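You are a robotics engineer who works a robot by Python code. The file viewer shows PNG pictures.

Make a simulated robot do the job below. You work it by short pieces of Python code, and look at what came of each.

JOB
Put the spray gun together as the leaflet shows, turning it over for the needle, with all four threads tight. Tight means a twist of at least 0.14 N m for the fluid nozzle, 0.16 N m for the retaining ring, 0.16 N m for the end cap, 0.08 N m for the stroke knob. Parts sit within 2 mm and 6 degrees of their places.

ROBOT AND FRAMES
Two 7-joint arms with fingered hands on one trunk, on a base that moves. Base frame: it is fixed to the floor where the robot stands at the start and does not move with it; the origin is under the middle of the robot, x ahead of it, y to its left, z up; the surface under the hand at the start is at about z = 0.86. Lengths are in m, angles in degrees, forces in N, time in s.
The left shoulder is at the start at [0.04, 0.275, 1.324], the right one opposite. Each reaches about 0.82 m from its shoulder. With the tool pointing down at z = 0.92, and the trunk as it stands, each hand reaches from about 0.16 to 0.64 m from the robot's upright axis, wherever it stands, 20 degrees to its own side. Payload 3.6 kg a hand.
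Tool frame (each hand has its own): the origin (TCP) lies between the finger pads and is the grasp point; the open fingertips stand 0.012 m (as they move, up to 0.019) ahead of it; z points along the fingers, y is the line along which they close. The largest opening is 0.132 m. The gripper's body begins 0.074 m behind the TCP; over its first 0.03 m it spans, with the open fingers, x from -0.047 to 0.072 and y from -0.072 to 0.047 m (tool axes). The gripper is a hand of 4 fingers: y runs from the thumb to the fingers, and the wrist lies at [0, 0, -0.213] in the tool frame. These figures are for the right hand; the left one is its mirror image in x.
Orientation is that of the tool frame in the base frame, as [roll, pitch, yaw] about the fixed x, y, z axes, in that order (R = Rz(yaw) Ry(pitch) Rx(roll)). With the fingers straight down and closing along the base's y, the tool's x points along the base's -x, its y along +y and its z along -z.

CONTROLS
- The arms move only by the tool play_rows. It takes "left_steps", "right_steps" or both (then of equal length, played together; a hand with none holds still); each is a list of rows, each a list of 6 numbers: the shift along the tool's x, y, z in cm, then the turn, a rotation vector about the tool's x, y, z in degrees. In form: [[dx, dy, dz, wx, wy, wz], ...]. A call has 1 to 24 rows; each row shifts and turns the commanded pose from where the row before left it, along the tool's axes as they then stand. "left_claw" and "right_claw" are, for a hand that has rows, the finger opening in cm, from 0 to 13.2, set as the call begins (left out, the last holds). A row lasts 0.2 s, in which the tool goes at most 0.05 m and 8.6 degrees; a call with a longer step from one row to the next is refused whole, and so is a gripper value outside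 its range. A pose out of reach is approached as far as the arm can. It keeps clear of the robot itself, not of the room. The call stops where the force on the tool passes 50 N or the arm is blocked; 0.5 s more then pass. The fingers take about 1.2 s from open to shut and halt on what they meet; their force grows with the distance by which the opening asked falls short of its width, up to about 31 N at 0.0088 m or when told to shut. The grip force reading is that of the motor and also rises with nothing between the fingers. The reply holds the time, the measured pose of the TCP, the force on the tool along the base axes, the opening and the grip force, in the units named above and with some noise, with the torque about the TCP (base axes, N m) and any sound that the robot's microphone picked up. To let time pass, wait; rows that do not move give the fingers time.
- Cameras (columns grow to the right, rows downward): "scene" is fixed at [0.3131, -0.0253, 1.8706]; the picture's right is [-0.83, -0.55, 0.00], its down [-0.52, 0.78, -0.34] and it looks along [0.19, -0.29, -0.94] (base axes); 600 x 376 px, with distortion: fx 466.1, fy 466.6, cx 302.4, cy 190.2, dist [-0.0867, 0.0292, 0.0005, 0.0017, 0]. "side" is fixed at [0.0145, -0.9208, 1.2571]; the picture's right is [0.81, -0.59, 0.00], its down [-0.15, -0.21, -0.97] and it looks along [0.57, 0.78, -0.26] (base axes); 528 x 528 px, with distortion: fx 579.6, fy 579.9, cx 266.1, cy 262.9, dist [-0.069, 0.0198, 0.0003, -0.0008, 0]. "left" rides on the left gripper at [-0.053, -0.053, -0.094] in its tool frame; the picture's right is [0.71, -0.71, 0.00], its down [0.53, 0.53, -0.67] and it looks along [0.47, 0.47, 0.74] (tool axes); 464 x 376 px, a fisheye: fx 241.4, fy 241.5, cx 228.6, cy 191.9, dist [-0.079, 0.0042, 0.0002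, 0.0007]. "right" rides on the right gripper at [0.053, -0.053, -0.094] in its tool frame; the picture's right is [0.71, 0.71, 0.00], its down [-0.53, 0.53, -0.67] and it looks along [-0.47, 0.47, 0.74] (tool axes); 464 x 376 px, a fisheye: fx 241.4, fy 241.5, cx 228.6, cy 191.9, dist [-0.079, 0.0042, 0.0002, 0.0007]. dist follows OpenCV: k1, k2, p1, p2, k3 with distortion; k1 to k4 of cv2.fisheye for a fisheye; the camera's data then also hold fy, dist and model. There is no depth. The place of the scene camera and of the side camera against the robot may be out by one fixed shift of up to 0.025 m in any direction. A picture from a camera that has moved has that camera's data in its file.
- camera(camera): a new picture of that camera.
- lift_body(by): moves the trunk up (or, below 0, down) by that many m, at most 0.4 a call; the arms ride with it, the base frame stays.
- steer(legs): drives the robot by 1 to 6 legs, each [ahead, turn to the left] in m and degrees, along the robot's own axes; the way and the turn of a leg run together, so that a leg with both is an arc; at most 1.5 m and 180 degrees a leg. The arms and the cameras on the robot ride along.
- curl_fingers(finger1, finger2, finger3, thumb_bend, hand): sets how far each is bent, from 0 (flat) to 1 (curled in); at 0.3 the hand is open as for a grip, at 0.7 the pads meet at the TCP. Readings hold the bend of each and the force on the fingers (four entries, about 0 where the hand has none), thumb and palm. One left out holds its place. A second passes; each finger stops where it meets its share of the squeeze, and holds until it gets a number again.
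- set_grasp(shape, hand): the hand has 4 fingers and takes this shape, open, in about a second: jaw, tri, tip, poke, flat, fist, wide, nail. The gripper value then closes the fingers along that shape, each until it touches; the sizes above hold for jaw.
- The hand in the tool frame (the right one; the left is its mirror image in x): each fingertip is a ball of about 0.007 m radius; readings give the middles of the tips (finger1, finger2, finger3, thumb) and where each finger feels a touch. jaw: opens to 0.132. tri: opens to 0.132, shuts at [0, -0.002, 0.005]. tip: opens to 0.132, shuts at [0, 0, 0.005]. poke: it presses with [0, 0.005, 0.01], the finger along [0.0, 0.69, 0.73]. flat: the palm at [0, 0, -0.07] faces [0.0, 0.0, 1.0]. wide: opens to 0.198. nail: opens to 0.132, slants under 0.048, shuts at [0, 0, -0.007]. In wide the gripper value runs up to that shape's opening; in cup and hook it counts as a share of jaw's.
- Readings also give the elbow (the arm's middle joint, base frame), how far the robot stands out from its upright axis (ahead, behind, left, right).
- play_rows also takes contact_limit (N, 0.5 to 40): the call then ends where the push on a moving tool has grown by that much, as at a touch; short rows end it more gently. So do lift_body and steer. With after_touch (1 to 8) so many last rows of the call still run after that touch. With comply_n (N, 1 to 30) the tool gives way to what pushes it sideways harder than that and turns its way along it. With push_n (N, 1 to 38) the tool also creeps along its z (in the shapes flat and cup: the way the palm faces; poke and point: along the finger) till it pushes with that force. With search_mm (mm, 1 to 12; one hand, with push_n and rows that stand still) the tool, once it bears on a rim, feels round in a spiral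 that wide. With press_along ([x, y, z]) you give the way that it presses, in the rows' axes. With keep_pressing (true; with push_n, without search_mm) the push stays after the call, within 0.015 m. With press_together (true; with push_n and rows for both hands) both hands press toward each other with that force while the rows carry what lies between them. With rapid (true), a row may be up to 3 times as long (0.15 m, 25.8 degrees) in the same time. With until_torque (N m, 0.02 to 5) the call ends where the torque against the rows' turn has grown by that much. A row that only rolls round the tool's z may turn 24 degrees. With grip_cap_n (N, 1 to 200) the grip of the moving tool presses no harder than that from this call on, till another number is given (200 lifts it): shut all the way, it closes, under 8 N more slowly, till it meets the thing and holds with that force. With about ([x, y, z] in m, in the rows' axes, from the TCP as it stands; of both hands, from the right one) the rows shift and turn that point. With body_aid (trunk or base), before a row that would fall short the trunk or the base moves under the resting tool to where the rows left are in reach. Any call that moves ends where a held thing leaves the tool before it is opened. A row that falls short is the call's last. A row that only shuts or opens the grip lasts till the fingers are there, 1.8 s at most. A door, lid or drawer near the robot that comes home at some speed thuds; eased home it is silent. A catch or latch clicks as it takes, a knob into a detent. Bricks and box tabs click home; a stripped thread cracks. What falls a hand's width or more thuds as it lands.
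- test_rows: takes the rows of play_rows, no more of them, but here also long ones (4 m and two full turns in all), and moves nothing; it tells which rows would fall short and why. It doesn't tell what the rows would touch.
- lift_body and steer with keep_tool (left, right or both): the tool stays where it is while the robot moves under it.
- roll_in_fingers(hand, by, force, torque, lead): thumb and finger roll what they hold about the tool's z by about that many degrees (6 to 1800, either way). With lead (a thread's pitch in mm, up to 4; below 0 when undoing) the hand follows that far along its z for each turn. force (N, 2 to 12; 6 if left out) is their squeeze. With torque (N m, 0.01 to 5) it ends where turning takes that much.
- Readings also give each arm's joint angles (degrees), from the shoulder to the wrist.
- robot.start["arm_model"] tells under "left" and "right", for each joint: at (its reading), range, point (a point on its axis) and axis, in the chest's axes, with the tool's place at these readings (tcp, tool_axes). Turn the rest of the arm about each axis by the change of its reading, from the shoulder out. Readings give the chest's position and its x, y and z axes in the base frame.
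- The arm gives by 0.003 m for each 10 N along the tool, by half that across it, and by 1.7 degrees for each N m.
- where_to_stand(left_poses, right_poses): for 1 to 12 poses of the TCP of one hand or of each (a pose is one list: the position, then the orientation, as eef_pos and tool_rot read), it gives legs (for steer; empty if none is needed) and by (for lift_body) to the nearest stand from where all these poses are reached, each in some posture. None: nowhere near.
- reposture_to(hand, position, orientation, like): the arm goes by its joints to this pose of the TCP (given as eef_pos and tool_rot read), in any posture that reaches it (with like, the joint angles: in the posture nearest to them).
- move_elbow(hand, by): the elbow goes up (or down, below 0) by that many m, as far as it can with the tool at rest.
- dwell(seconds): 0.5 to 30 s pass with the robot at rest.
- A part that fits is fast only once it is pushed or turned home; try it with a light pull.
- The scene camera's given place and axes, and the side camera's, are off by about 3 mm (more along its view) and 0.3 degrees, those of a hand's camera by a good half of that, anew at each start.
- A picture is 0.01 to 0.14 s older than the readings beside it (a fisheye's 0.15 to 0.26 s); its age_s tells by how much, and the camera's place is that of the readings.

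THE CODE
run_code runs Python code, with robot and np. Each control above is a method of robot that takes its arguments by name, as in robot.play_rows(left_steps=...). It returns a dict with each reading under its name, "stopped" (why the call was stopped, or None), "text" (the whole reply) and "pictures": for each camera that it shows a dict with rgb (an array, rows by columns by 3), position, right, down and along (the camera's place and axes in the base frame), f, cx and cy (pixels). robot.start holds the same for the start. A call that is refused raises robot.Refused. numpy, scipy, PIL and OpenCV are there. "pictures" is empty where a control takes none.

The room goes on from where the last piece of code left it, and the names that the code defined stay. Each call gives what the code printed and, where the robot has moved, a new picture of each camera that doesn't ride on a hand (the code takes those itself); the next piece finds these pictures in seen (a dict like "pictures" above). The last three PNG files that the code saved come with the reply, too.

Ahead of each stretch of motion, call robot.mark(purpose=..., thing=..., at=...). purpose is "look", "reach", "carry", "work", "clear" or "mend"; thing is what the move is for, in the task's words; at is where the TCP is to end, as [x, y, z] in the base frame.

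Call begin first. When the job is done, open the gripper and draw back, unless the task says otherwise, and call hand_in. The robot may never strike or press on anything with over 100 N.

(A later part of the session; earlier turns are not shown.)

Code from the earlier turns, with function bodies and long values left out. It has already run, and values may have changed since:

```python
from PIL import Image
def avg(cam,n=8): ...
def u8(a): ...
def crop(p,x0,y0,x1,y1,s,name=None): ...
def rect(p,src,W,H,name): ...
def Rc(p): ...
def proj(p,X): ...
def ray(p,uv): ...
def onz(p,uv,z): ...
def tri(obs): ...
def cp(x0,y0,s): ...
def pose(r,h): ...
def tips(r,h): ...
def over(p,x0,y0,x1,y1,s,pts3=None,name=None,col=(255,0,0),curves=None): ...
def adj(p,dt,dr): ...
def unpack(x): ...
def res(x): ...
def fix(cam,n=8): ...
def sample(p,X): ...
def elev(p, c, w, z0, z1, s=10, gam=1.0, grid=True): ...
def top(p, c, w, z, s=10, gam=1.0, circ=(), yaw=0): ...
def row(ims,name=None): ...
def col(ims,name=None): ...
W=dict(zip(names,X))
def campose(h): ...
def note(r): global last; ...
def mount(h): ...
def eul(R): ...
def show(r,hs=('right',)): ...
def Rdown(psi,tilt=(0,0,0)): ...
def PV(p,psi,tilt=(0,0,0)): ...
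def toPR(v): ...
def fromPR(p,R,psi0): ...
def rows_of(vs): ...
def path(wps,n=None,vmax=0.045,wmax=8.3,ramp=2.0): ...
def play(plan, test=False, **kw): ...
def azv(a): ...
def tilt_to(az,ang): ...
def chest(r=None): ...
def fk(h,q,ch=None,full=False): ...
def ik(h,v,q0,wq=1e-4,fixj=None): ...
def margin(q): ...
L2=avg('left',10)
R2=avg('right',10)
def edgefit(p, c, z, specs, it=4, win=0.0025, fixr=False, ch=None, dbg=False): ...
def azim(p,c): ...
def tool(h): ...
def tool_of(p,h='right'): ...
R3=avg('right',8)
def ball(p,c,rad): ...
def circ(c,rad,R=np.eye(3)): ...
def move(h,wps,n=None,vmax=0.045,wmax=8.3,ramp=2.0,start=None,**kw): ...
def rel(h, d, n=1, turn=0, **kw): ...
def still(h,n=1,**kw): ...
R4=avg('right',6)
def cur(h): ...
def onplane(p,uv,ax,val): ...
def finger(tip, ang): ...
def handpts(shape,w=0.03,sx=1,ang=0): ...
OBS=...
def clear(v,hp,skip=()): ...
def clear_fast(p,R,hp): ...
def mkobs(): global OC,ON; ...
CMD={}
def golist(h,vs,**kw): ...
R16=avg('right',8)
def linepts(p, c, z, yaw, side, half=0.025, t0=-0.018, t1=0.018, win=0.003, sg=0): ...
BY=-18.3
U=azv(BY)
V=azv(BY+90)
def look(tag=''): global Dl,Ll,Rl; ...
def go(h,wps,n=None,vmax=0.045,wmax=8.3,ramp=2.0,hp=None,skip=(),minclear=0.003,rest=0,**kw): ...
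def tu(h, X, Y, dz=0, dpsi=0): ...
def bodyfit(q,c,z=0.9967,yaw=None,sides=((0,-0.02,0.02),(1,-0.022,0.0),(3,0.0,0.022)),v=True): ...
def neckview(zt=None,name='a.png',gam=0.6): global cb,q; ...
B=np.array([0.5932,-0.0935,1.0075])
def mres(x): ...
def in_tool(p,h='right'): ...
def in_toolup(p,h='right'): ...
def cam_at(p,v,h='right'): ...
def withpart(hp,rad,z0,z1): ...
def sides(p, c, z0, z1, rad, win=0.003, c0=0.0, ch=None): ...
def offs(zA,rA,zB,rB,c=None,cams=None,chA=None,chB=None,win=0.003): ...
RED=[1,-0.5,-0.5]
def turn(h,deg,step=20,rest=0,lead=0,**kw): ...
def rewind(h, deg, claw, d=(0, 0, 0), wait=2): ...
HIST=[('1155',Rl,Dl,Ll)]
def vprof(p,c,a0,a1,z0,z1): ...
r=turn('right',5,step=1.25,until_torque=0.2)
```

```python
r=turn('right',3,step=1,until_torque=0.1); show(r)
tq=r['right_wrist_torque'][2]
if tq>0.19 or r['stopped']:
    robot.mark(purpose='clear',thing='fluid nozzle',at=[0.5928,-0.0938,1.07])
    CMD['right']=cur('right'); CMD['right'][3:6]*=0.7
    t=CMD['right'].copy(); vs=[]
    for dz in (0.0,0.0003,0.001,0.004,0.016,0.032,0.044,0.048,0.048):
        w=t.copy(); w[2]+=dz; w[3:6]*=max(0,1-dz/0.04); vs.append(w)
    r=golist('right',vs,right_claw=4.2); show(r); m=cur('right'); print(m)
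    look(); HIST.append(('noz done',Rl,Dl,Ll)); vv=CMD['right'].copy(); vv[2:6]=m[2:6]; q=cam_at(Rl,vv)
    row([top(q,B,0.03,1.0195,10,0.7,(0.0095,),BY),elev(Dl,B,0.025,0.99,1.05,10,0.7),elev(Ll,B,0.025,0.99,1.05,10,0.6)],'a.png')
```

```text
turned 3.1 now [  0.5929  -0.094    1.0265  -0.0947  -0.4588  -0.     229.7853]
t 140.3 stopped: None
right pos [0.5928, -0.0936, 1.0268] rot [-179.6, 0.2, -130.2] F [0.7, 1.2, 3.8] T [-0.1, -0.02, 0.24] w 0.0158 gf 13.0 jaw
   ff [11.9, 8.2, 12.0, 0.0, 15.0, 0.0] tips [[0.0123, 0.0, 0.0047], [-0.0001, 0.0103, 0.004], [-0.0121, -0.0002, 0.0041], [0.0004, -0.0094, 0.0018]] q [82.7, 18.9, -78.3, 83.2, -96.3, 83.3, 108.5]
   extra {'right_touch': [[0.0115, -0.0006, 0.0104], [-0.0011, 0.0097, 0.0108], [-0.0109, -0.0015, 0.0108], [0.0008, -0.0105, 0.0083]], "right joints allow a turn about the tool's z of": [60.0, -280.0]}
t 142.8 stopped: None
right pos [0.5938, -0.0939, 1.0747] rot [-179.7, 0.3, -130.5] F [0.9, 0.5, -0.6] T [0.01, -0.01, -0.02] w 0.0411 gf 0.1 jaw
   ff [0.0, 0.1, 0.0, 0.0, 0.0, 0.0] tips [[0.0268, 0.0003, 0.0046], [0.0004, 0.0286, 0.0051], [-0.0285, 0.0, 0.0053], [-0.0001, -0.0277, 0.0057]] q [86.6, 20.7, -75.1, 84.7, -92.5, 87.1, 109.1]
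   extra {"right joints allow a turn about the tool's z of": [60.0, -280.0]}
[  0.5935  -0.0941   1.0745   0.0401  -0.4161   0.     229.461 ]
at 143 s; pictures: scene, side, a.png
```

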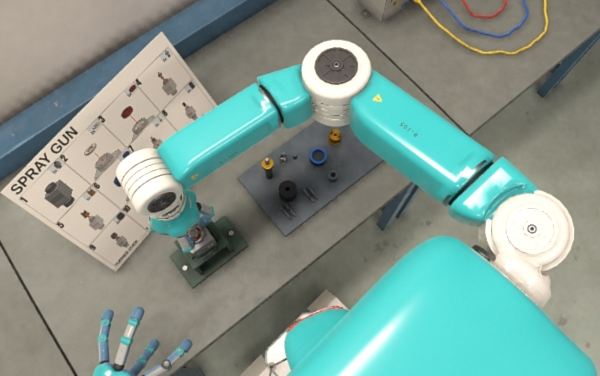

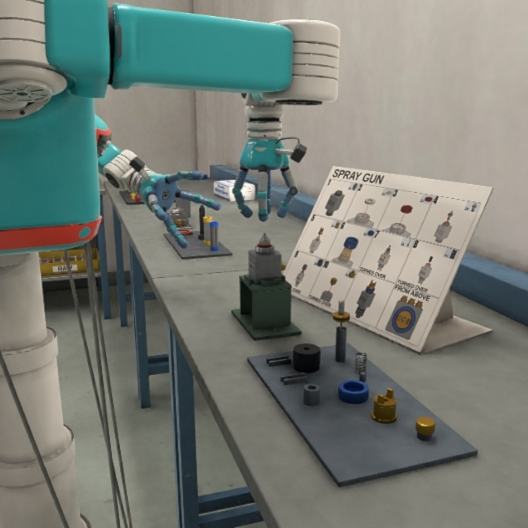

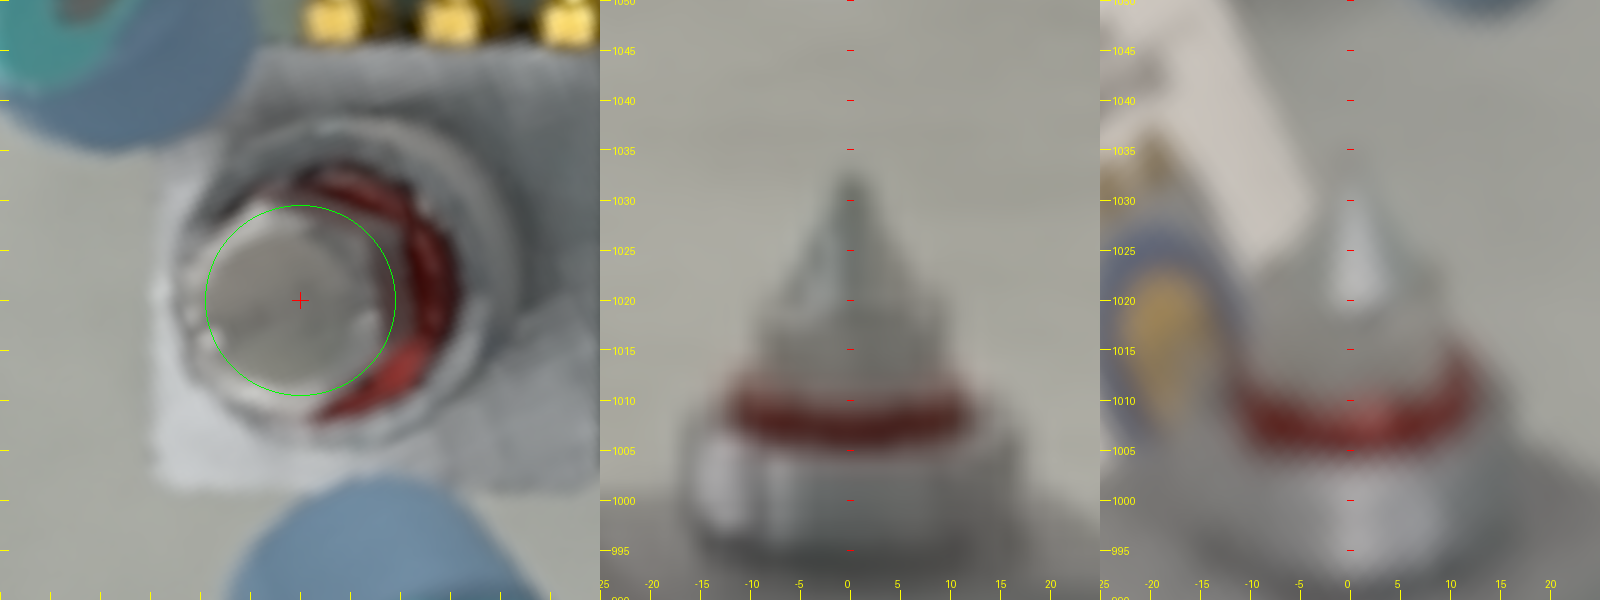

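```python
ac=np.array([0.507,-0.474])
for p in (R2,R3,R4): print(edgefit(p,ac,0.894,[(0.0034,0,0,360,1)],win=0.003))
c3_=edgefit(R3,ac,0.894,[(0.0034,0,0,360,1)],win=0.003)[0]; c2_=edgefit(R2,ac,0.894,[(0.0034,0,0,360,1)],win=0.003)[0]
row([top(R3,c3_,0.022,0.894,12,1.6,(0.0135,)),top(R3,c3_,0.022,0.904,12,1.6,(0.0135,)),top(R2,c2_,0.022,0.894,12,1.6,(0.0135,))],'a.png')
S3=fix('scene',16)
rect(S3,[[0,192],[162,31],[238,133],[116,271]],2100,1500,'tmp.png')
im=Image.open('tmp.png').crop((1050,1000,2100,1500)); 
crop(R16,0,0,464,376,1)
row([im,crop(L2,180,60,225,95,12)],'b.png')
```

```text
(array([ 0.5067, -0.4739,  0.894 ]), array([0.0034]), 0.057922172176975116)
(array([ 0.5074, -0.4736,  0.894 ]), array([0.0035]), 0.02923855413194238)
(array([ 0.5076, -0.472 ,  0.894 ]), array([0.0035]), 0.026314676245155516)
at 143 s; pictures: a.png, b.png
```

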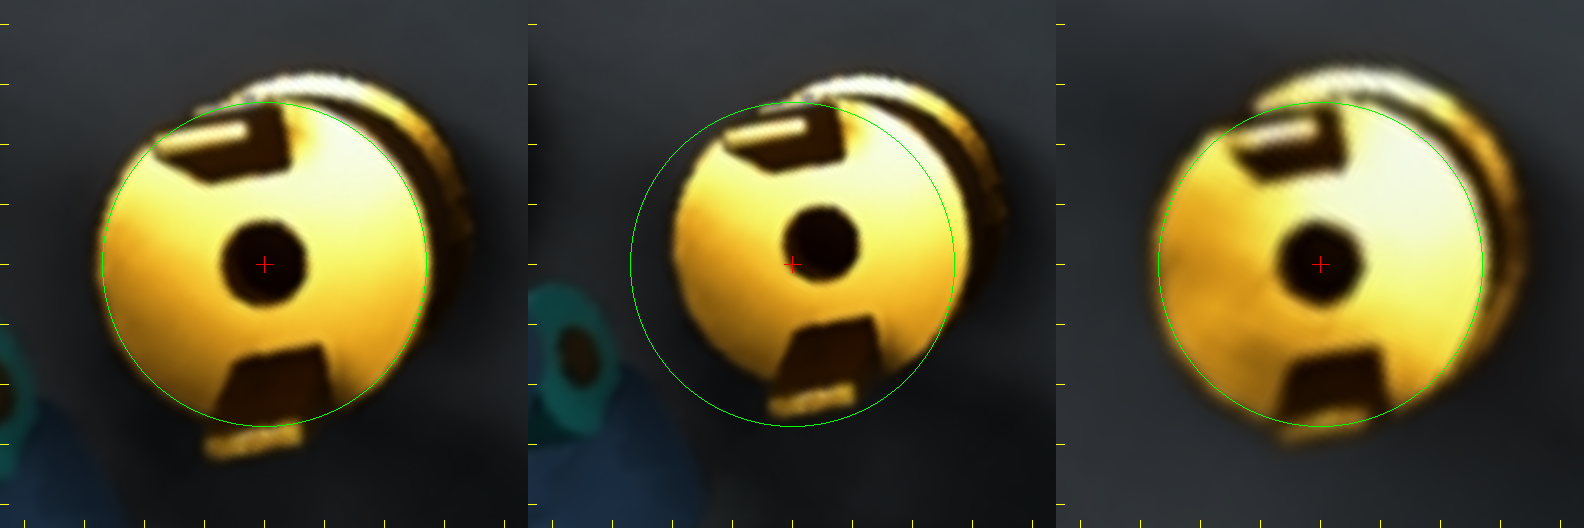

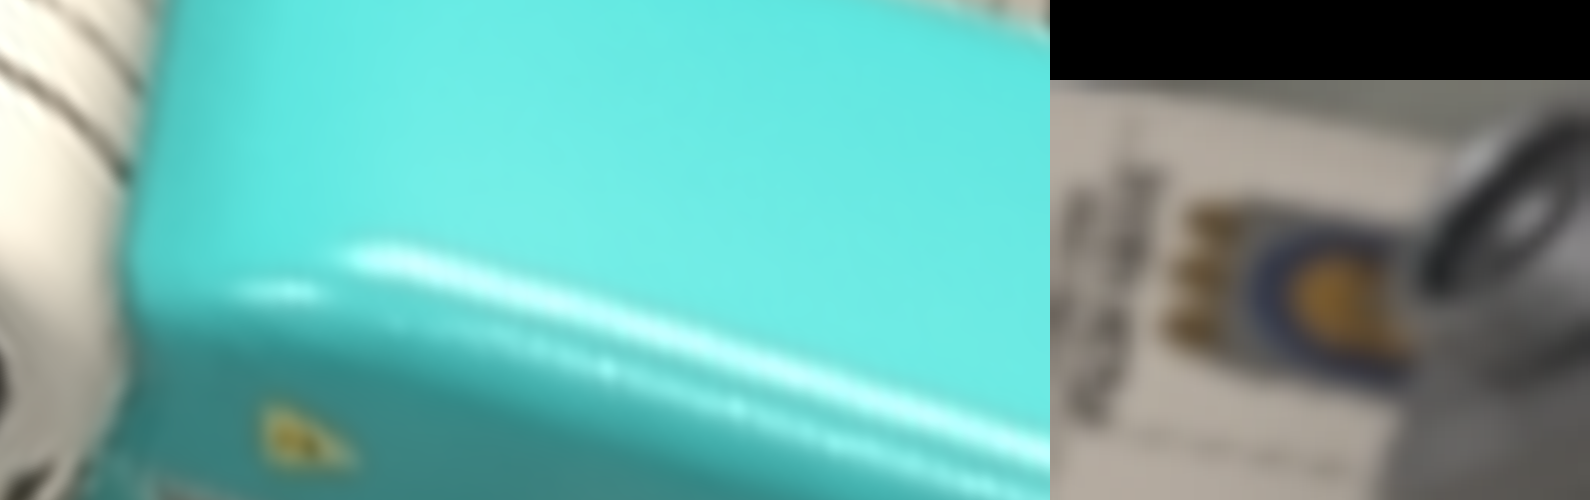

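```python
OBS['neck']=((0.5932,-0.0935),0.0165,0.99,1.034); OBS['aircap']=((0.5078,-0.4735),0.014,0.867,0.904); mkobs()
robot.mark(purpose='reach',thing='air cap',at=[0.508,-0.4735,0.891])
CMD['right'][3:6]=m[3:6]*0.8
hpj=handpts('jaw',0.042,ang=35)
print(clear(PV([0.5078,-0.4735,0.891],238),hpj,('aircap',)))
r=go('right',[PV([0.56,-0.22,1.055],232),PV([0.512,-0.44,0.99],237),PV([0.5078,-0.4735,0.930],238)],hp=hpj,rest=2); show(r); m=cur('right'); print(m)
R33=avg('right',8); D33=fix('side',8)
for z in (-0.034,-0.036,-0.038): print(edgefit(in_toolup(R33),(0,0),z,[(0.0035,0,0,360,1)],win=0.004),edgefit(in_toolup(R33),(0,0),z,[(0.014,0,160,290,-1)],win=0.004))
row([top(in_toolup(R33),(0,0),0.03,-0.036,11,0.8,(0.014,)),elev(D33,W['aircap'],0.05,0.86,0.95,7,0.7)],'a.png')
```

```text
(np.float64(0.009137362868858712), 'blue')
clearance (np.float64(0.01623885892824794), 'aircap') rows 12
t 145.9 stopped: None
right pos [0.5051, -0.4729, 0.9297] rot [179.8, -0.2, -122.6] F [0.3, 0.0, 0.3] T [0.01, 0.02, -0.01] w 0.0411 gf 0.1 jaw
   ff [0.1, 0.1, 0.1, 0.0, 0.1, 0.0] tips [[0.0268, 0.0003, 0.0046], [0.0004, 0.0286, 0.0051], [-0.0285, 0.0, 0.0053], [-0.0001, -0.0277, 0.0057]] q [56.2, 70.4, -79.2, 99.5, -99.7, 65.0, 63.4]
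   extra {'left_mean force': [-0.08, 0.33, 0.11], 'right_mean force': [0.19, 0.17, 0.17], "right joints allow a turn about the tool's z of": [110.0, -230.0]}
[  0.505   -0.4738   0.9298  -0.0331   0.2199   0.     237.4245]
(array([-0.0011,  0.0028, -0.034 ]), array([0.0034]), 0.048497310646351086) (array([-0.0041, -0.0021, -0.034 ]), array([0.0083]), 0.3933469190921107)
(array([-0.0019,  0.0021, -0.036 ]), array([0.0034]), 0.054554078837740654) (array([-0.0048, -0.0026, -0.036 ]), array([0.0087]), 0.32520534539270607)
(array([-0.0028,  0.0013, -0.038 ]), array([0.0035]), 0.05331892040294668) (array([-0.0056, -0.0036, -0.038 ]), array([0.0089]), 0.33825231937072325)
at 146 s; pictures: scene, side, a.png
```

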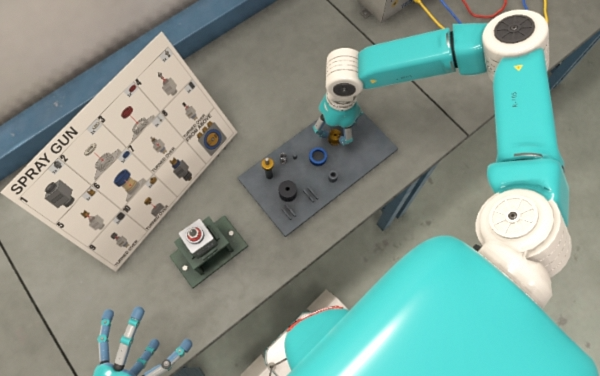

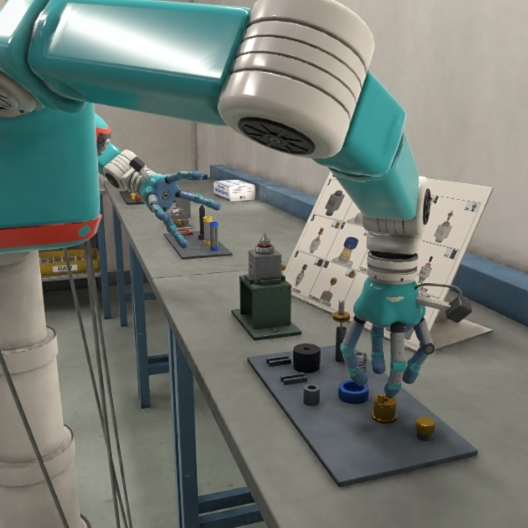

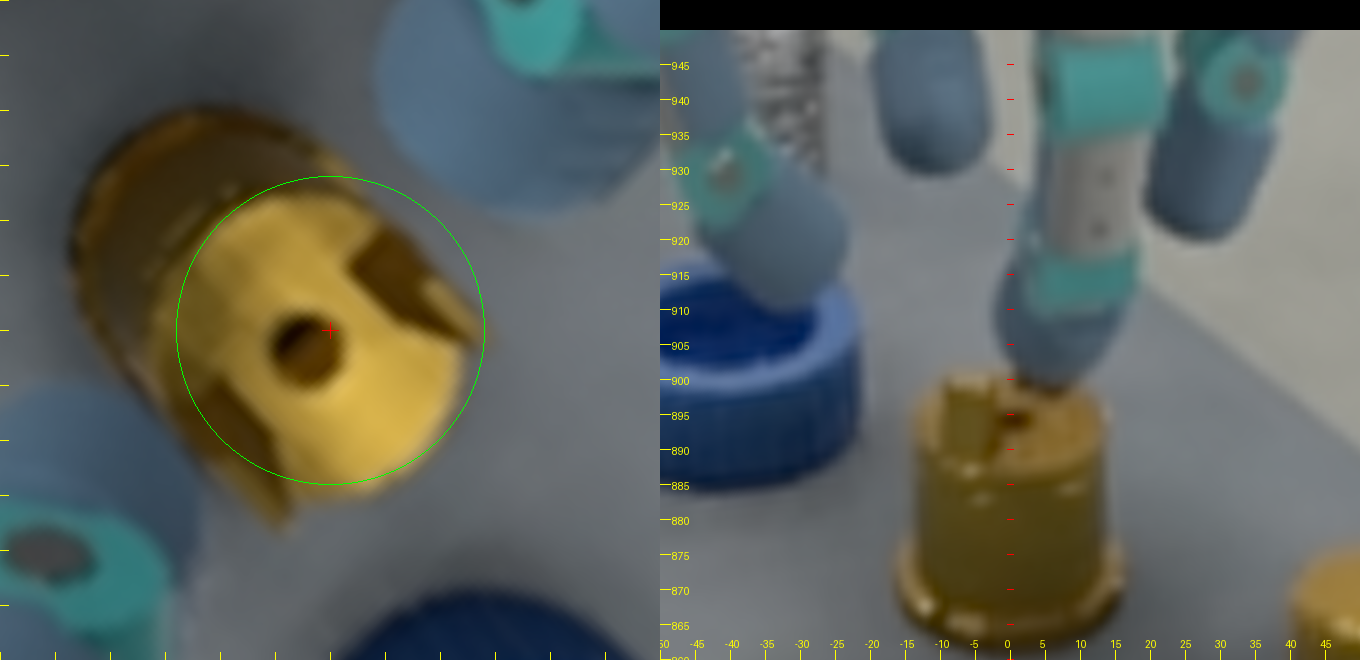

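```python
CMD['right'][:3]=m[:3]; CMD['right'][3:7]=[0,0.15,0,237.5]
t=tu('right',-0.0022,0.0018,-0.0388); t[3:6]=0
r=go('right',[t],n=5,rest=2); show(r); m=cur('right'); print(m)
R34=avg('right',8); D34=fix('side',8)
for z in (0.001,0.003,0.005): print(edgefit(in_toolup(R34),(0,0),z,[(0.0035,0,0,360,1)],win=0.003))
row([top(in_toolup(R34),(0,0),0.03,0.003,11,0.8,(0.014,)),elev(D34,W['aircap'],0.05,0.86,0.925,10,0.7)],'a.png')
```

```text
t 147.4 stopped: None
right pos [0.5082, -0.4717, 0.8914] rot [179.8, -0.1, -122.5] F [-0.4, 0.6, 0.1] T [0.0, 0.0, -0.02] w 0.0411 gf 0.1 jaw
   ff [0.0, 0.1, 0.0, 0.0, 0.1, 0.1] tips [[0.0268, 0.0003, 0.0046], [0.0004, 0.0286, 0.0051], [-0.0285, 0.0, 0.0053], [-0.0001, -0.0277, 0.0057]] q [53.4, 66.2, -80.2, 94.3, -102.2, 61.9, 62.5]
   extra {'left_mean force': [-0.02, 0.46, -0.05], 'right_mean force': [-0.03, 0.27, 0.13], "right joints allow a turn about the tool's z of": [110.0, -230.0]}
[  0.5085  -0.473    0.8913   0.0125   0.2524   0.     237.4847]
(array([-0.0006, -0.0012,  0.001 ]), array([0.0036]), 0.08317104748025295)
(array([ 0.0005, -0.0001,  0.003 ]), array([0.0035]), 0.08431312111200012)
(array([0.0017, 0.0011, 0.005 ]), array([0.0034]), 0.0828404399796476)
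at 147 s; pictures: scene, side, a.png
```

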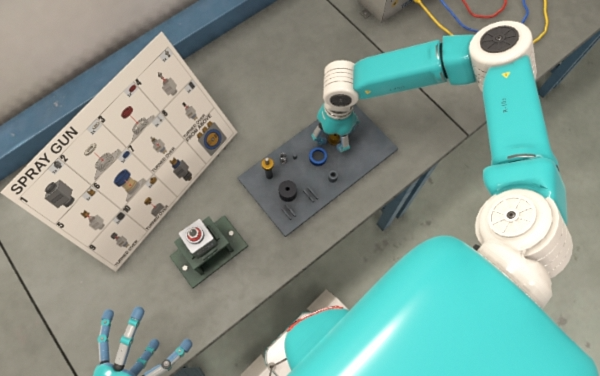

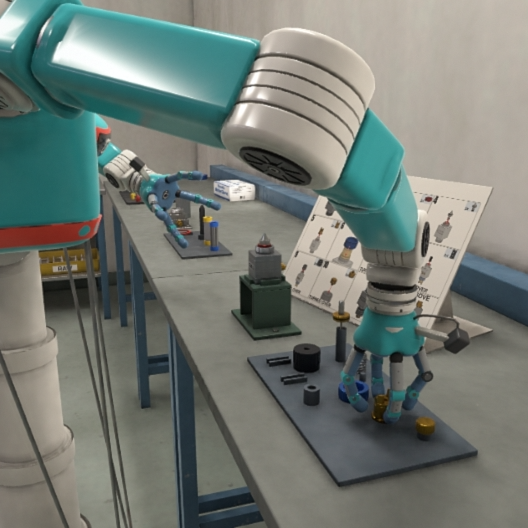

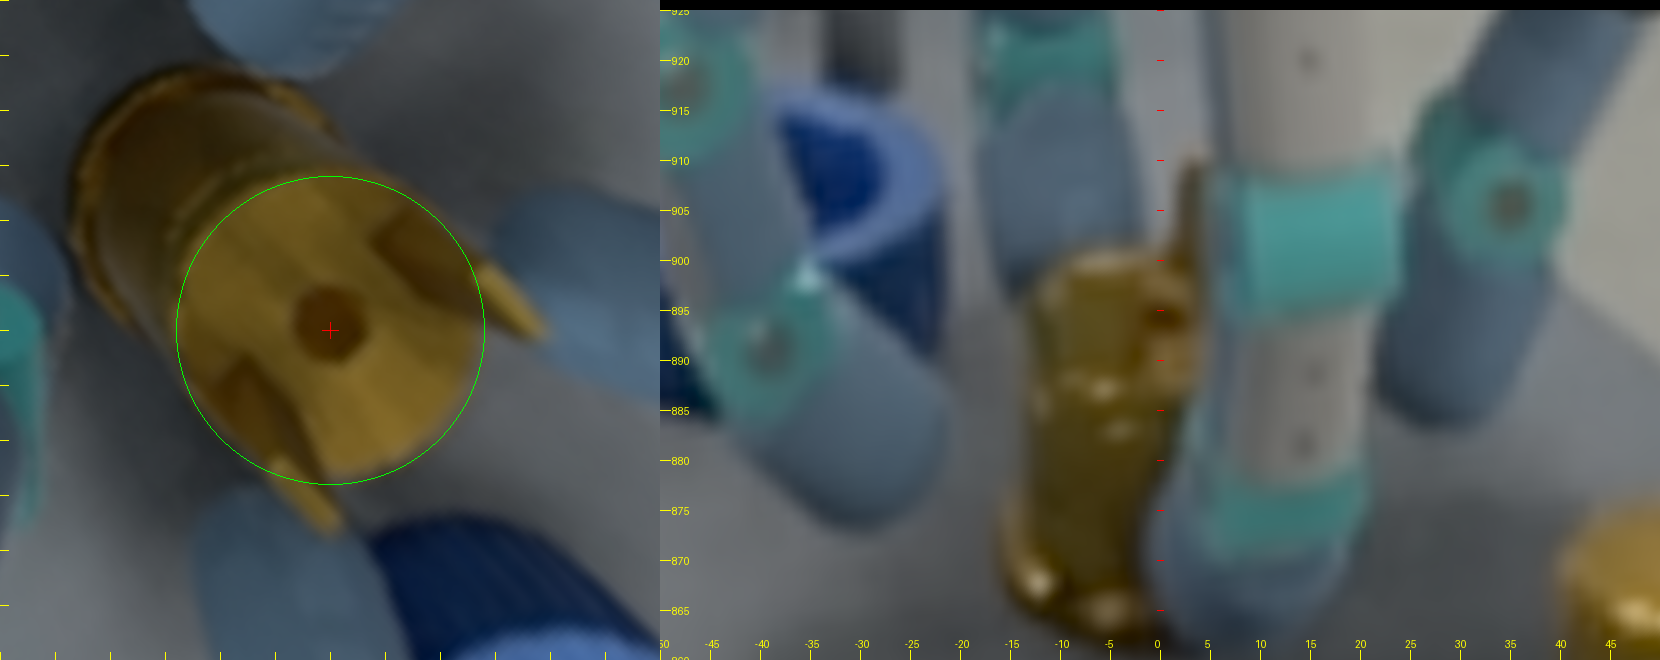

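```python
r=still('right',6,right_claw=0,grip_cap_n=9); show(r)
R35=avg('right',6)
for z in (0.003,): print(edgefit(in_toolup(R35),(0,0),z,[(0.0035,0,0,360,1)],win=0.003))
if 0.02<r['right_gripper_width']<0.03 and r['right_grasp_force']>3:
    robot.mark(purpose='carry',thing='air cap',at=[0.5932,-0.0935,1.031])
    del OBS['aircap']; mkobs()
    hpn=withpart(handpts('jaw',0.026,ang=40),0.016,0.0,0.012); x0,y0=CMD['right'][:2]
    r=go('right',[PV([x0,y0,0.925],239),PV([0.515,-0.40,1.02],258),PV([0.565,-0.2,1.078],288),PV([0.5932,-0.0935,1.078],300.8)],vmax=0.04,hp=hpn,rest=2); show(r); m=cur('right'); print(m)
    look(); R36=Rl; vv=CMD['right'].copy(); vv[2:7]=m[2:7]; q=cam_at(R36,vv)
    row([top(q,B,0.035,0.9967,10,0.7,(),-17.3),top(q,vv[:3],0.035,m[2]+0.003,10,0.7,(0.0135,),-17.3)],'a.png')
    row([elev(Dl,B,0.035,0.99,1.095,9,0.7),elev(Ll,B,0.035,0.99,1.095,9,0.6)],'b.png')
```

```text
t 149.4 stopped: None
right pos [0.5083, -0.4718, 0.8914] rot [179.8, -0.1, -122.5] F [-0.1, -0.2, 0.2] T [0.02, -0.01, 0.02] w 0.0211 gf 6.1 jaw
   ff [5.9, 6.4, 5.6, 0.0, 6.8, 0.0] tips [[0.0178, 0.0002, 0.0054], [0.0004, 0.0199, 0.0042], [-0.0183, 0.0001, 0.0054], [0.0001, -0.0165, 0.0048]] q [53.4, 66.2, -80.2, 94.3, -102.2, 61.9, 62.5]
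   extra {'left_mean force': [-0.15, -0.1, 0.07], 'right_mean force': [-0.07, -0.05, 0.25], 'right_touch': [[0.0129, -0.0005, 0.0053], [0.0004, 0.0151, 0.0047], [-0.0141, 0.0, 0.0048], [-0.0004, -0.0127, 0.0047]], "right joints allow a turn about the tool's z of": [110.0, -230.0]}
(array([-0.0001, -0.0014,  0.003 ]), array([0.0034]), 0.06499345033385609)
clearance (np.float64(0.014107709615546258), 'blue') rows 15
t 152.9 stopped: None
right pos [0.5931, -0.0908, 1.0771] rot [-179.9, 0.2, -59.1] F [0.1, 0.1, 0.2] T [0.03, -0.02, -0.04] w 0.021 gf 6.3 jaw
   ff [6.1, 6.3, 5.2, 0.0, 6.9, 0.0] tips [[0.0184, 0.0004, 0.0066], [0.0004, 0.0199, 0.0042], [-0.0183, 0.0001, 0.0054], [0.0001, -0.0166, 0.0058]] q [88.9, 21.2, -76.3, 84.6, -89.7, 86.2, 37.6]
   extra {'left_mean force': [0.12, -0.38, 0.15], 'right_mean force': [-0.05, 0.32, -1.13], 'right_touch': [[0.0139, 0.0001, 0.0054], [-0.0011, 0.0154, 0.0056], [-0.0142, 0.0002, 0.0051], [-0.0006, -0.0125, 0.0058]], "right joints allow a turn about the tool's z of": [130.0, -210.0]}
[  0.5927  -0.0915   1.0777   0.196   -0.0065   0.     300.9647]
at 153 s; pictures: scene, side, a.png, b.png
```

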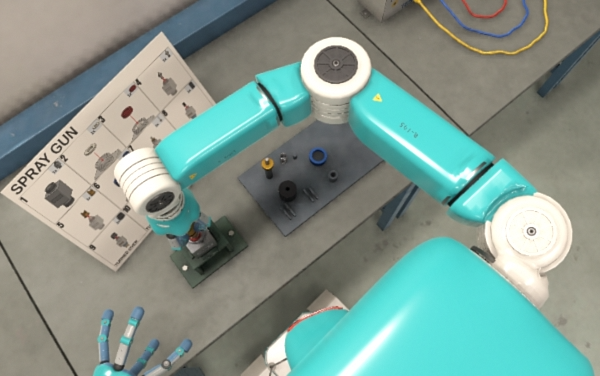

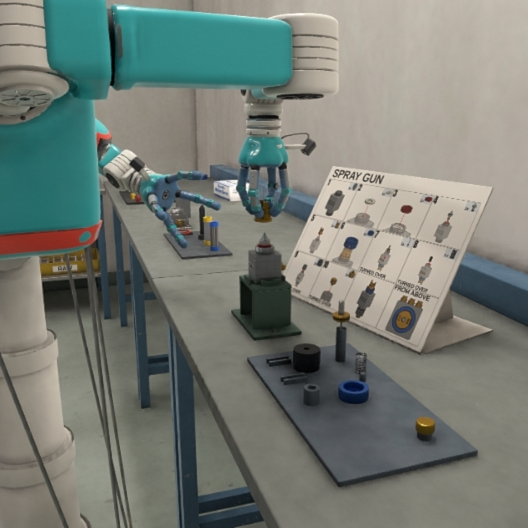

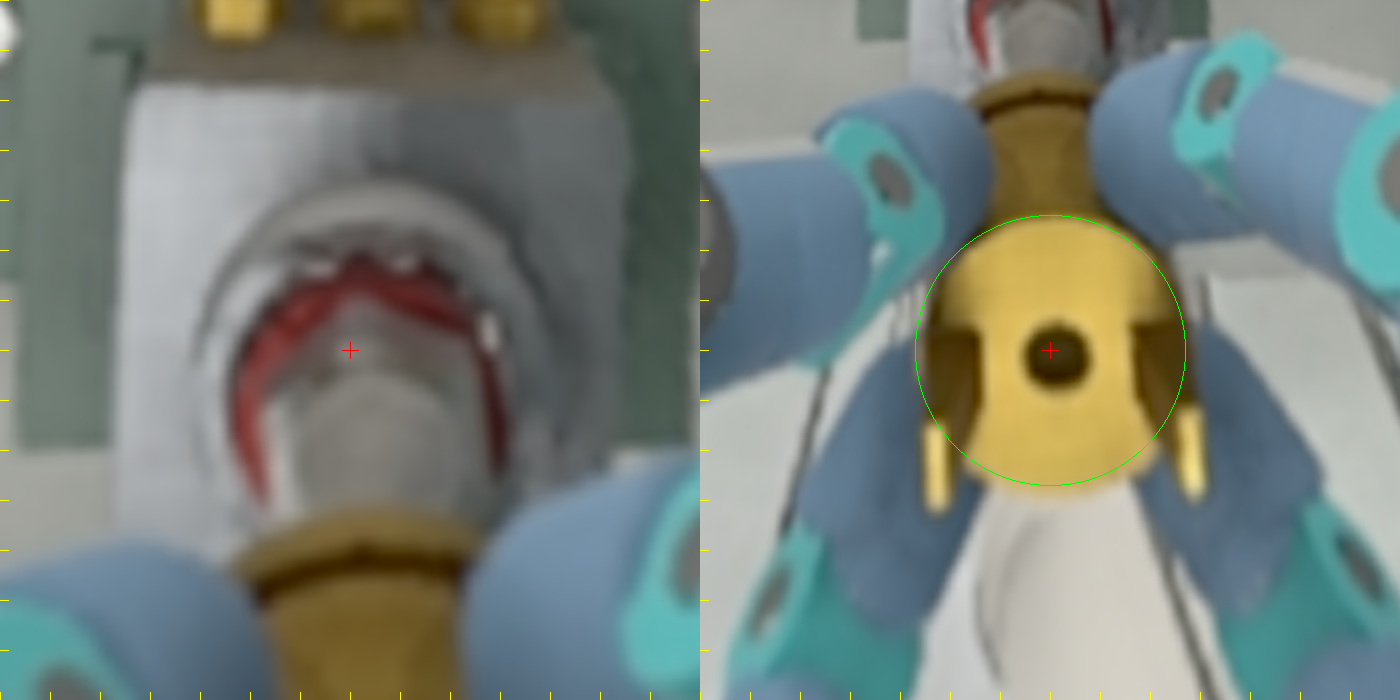

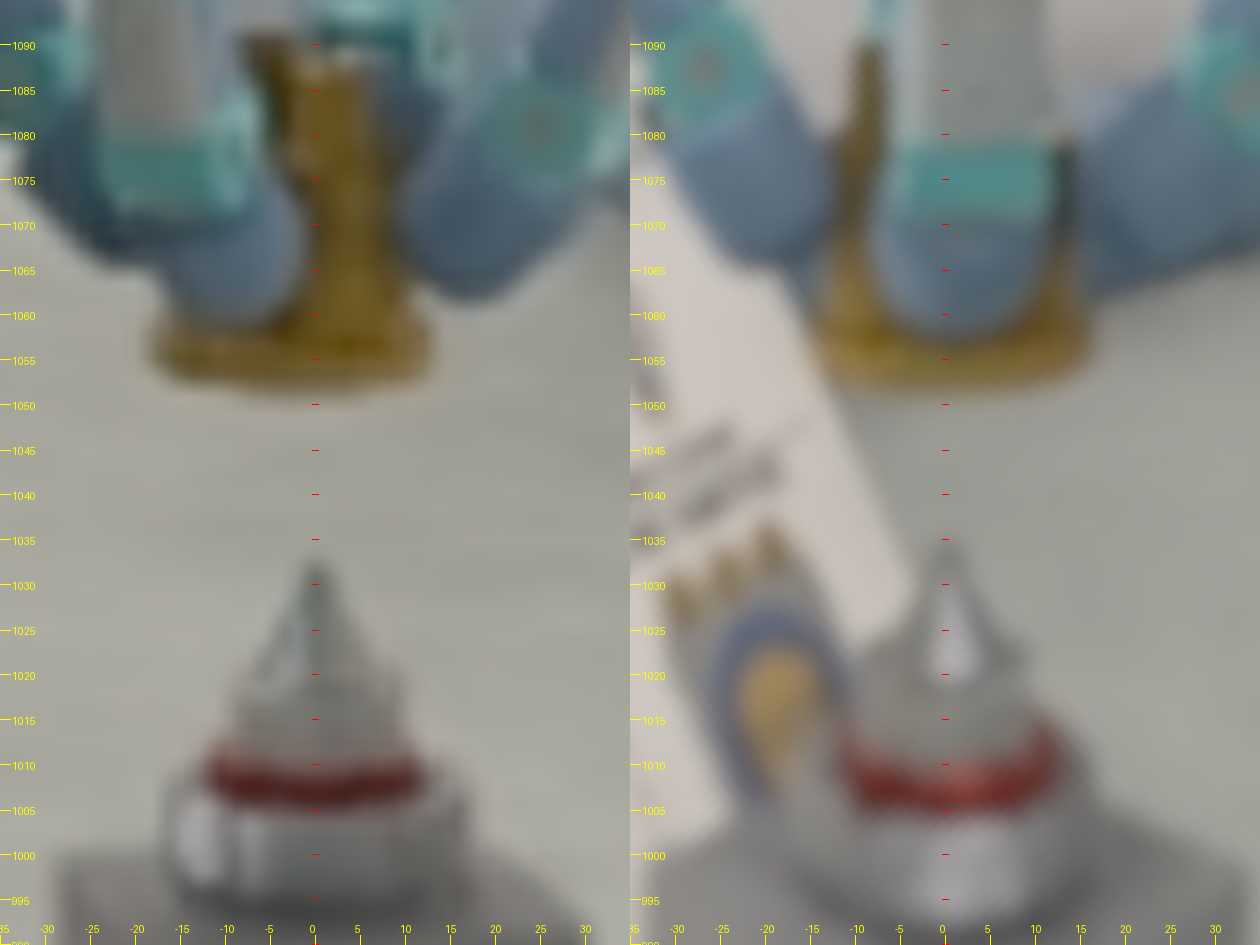

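```python
YEL=[0.6,0.3,-0.9]
print(offs((1.0545,1.0565),0.016,(1.008,1.011),0.0125,chA=YEL,chB=RED,win=0.004))
print([np.round(linepts(q,B+0.001*U-0.002*V,0.9967,-17.3,sd_,t0=a,t1=b),4) for sd_,a,b in ((0,0.0,0.02),(1,-0.02,0.015),(3,-0.008,0.018))])
t=CMD['right'].copy(); t[:3]+=[0.002,-0.0018,0]; t[6]-=3.7; t1=t.copy(); t1[2]-=0.012; t[2]-=0.031
r=go('right',[t1,t],n=6,rest=2); show(r); m=cur('right'); print(m)
look(); R37=Rl; vv=CMD['right'].copy(); vv[2:7]=m[2:7]; q=cam_at(R37,vv)
print(offs((1.0235,1.0255),0.016,(1.007,1.010),0.0125,chA=YEL,chB=RED,win=0.003))
row([top(q,B,0.035,0.9967,10,0.7,(),-17.3),top(q,vv[:3],0.035,m[2]+0.003,10,0.7,(0.0135,),-17.3)],'a.png')
row([elev(Dl,B,0.03,0.99,1.06,11,0.7),elev(Ll,B,0.03,0.99,1.06,11,0.6)],'b.png')
```

```text
A [-2.31 30.73] B [-0.05 24.56]
  A [ 0.67 29.52] B [ 0.53 23.67]
[-0.0012  0.0022]
[array([0.0248, 1.5035, 0.1336]), array([0.0251, 1.8382, 0.0659]), array([0.025 , 1.9763, 0.081 ])]
t 154.6 stopped: None
right pos [0.5953, -0.0932, 1.0474] rot [-179.9, 0.2, -62.6] F [-0.1, -1.1, -0.3] T [0.01, -0.01, -0.04] w 0.021 gf 6.3 jaw
   ff [6.0, 6.3, 5.3, 0.1, 6.7, 0.0] tips [[0.0184, 0.0004, 0.0066], [0.0004, 0.0199, 0.0042], [-0.0183, 0.0001, 0.0054], [0.0001, -0.0166, 0.0058]] q [86.3, 20.2, -78.4, 83.5, -92.1, 83.7, 40.4]
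   extra {'left_mean force': [-0.15, 0.01, 0.41], 'right_mean force': [-0.36, 0.23, -0.89], 'right_touch': [[0.0136, 0.0003, 0.0052], [-0.0003, 0.015, 0.0048], [-0.0144, 0.0002, 0.005], [0.0001, -0.0124, 0.0055]], "right joints allow a turn about the tool's z of": [130.0, -210.0]}
[  0.5947  -0.0943   1.0471   0.2242   0.0211   0.     297.369 ]
  A [ 0.77 30.4 ] B [-0.1  24.15]
  A [-0.55 30.08] B [ 0.35 23.32]
[ 0.001 -0.   ]
at 155 s; pictures: scene, side, a.png, b.png
```

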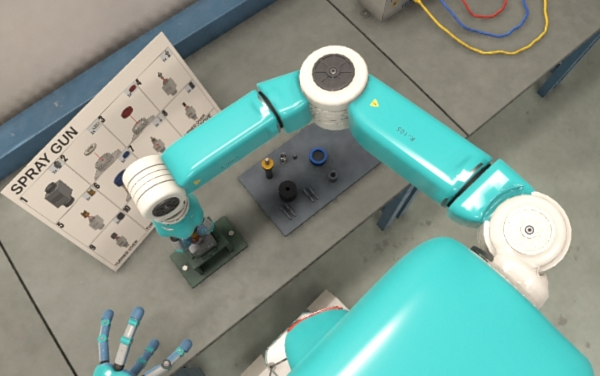

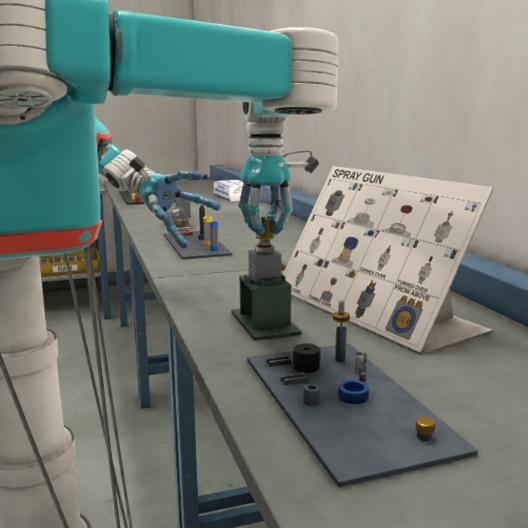

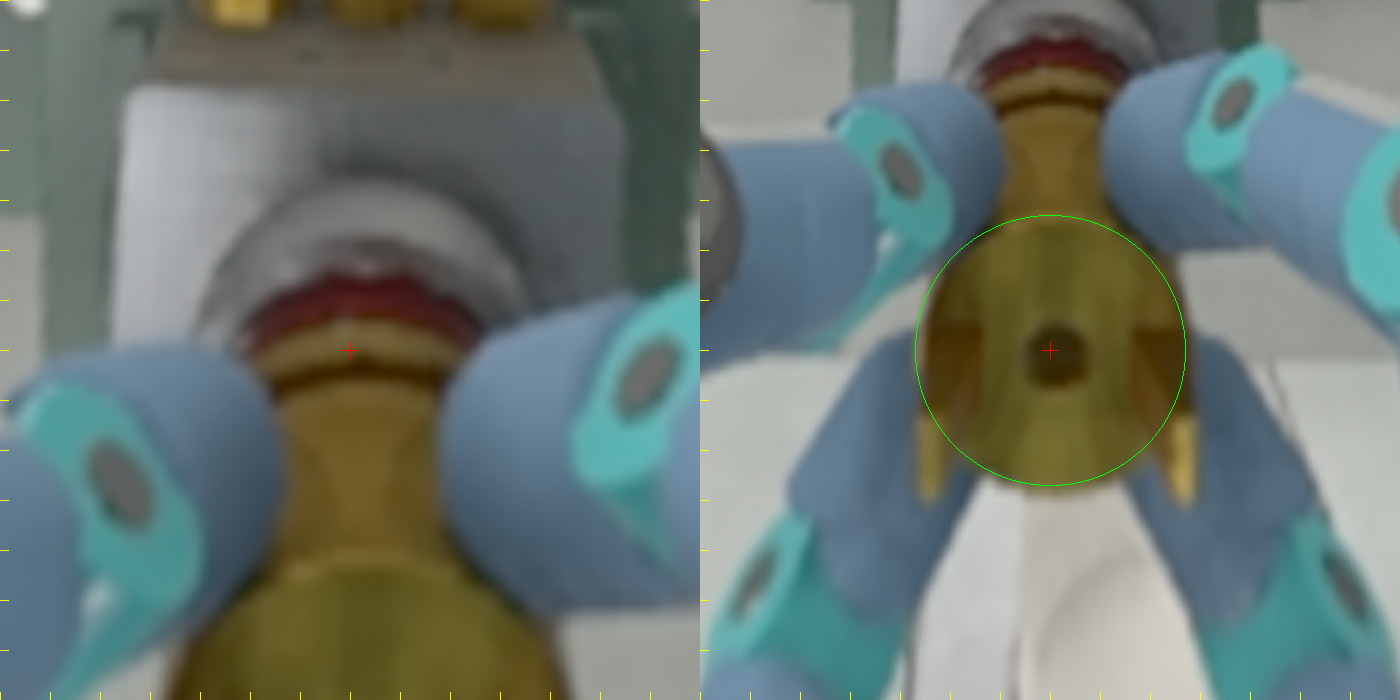

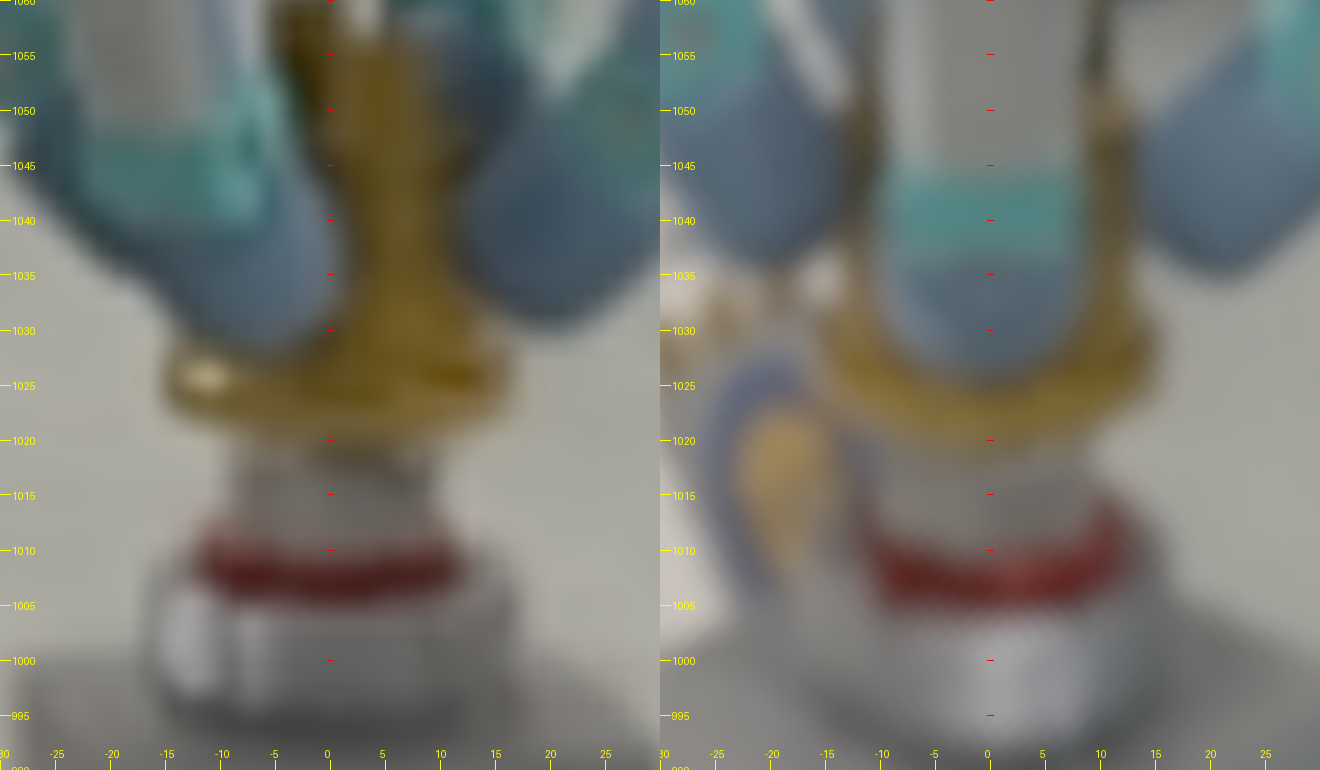

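```python
BY=-19.1
t=CMD['right'].copy(); t[:3]+=[-0.0008,0.0,-0.002]
t2=t.copy(); t2[2]-=0.0165
vs=[t]+[t+(t2-t)*k/8 for k in range(1,9)]
r=golist('right',vs,contact_limit=3); show(r); m=cur('right'); print(m)
look()
row([elev(Dl,B,0.03,0.99,1.055,11,0.7),elev(Ll,B,0.03,0.99,1.055,11,0.6)],'b.png')
vv=CMD['right'].copy(); vv[2:7]=m[2:7]; q=cam_at(Rl,vv)
top(q,vv[:3],0.035,m[2]+0.003,14,0.7,(0.0135,),BY).save('a.png')
```

```text
STOP: stopped in row 9 (right hand): the force on the tool changed by as much as was asked; the commanded pose now lies on the row's line, as far along as the tool got
t 157.1 stopped: stopped in row 9 (right hand): the force on the tool changed by as much as was asked; the commanded pose now lies on the row's line, as far along as the tool got
right pos [0.5938, -0.0944, 1.031] rot [-179.9, 0.2, -62.6] F [1.4, -0.1, 0.7] T [-0.02, 0.01, -0.04] w 0.0195 gf 7.5 jaw
   ff [5.6, 5.5, 4.7, 0.0, 5.5, 0.0] tips [[0.015, -0.0001, 0.0047], [-0.0003, 0.0161, 0.0038], [-0.0162, 0.0005, 0.0046], [-0.0002, -0.0139, 0.0047]] q [85.0, 19.6, -79.4, 83.1, -93.4, 82.4, 40.5]
   extra {'right_touch': [[0.0125, -0.0003, 0.0046], [-0.0001, 0.0137, 0.0044], [-0.0148, -0.0004, 0.0048], [0.001, -0.0127, 0.005]], "right joints allow a turn about the tool's z of": [130.0, -210.0], 'stopped in row 9 (right hand)': "the force on the tool changed by as much as was asked; the commanded pose now lies on the row's line, as far along as the tool got"}
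[  0.5936  -0.0941   1.0315   0.2122  -0.0159   0.     297.3742]
at 157 s; pictures: scene, side, b.png, a.png
```

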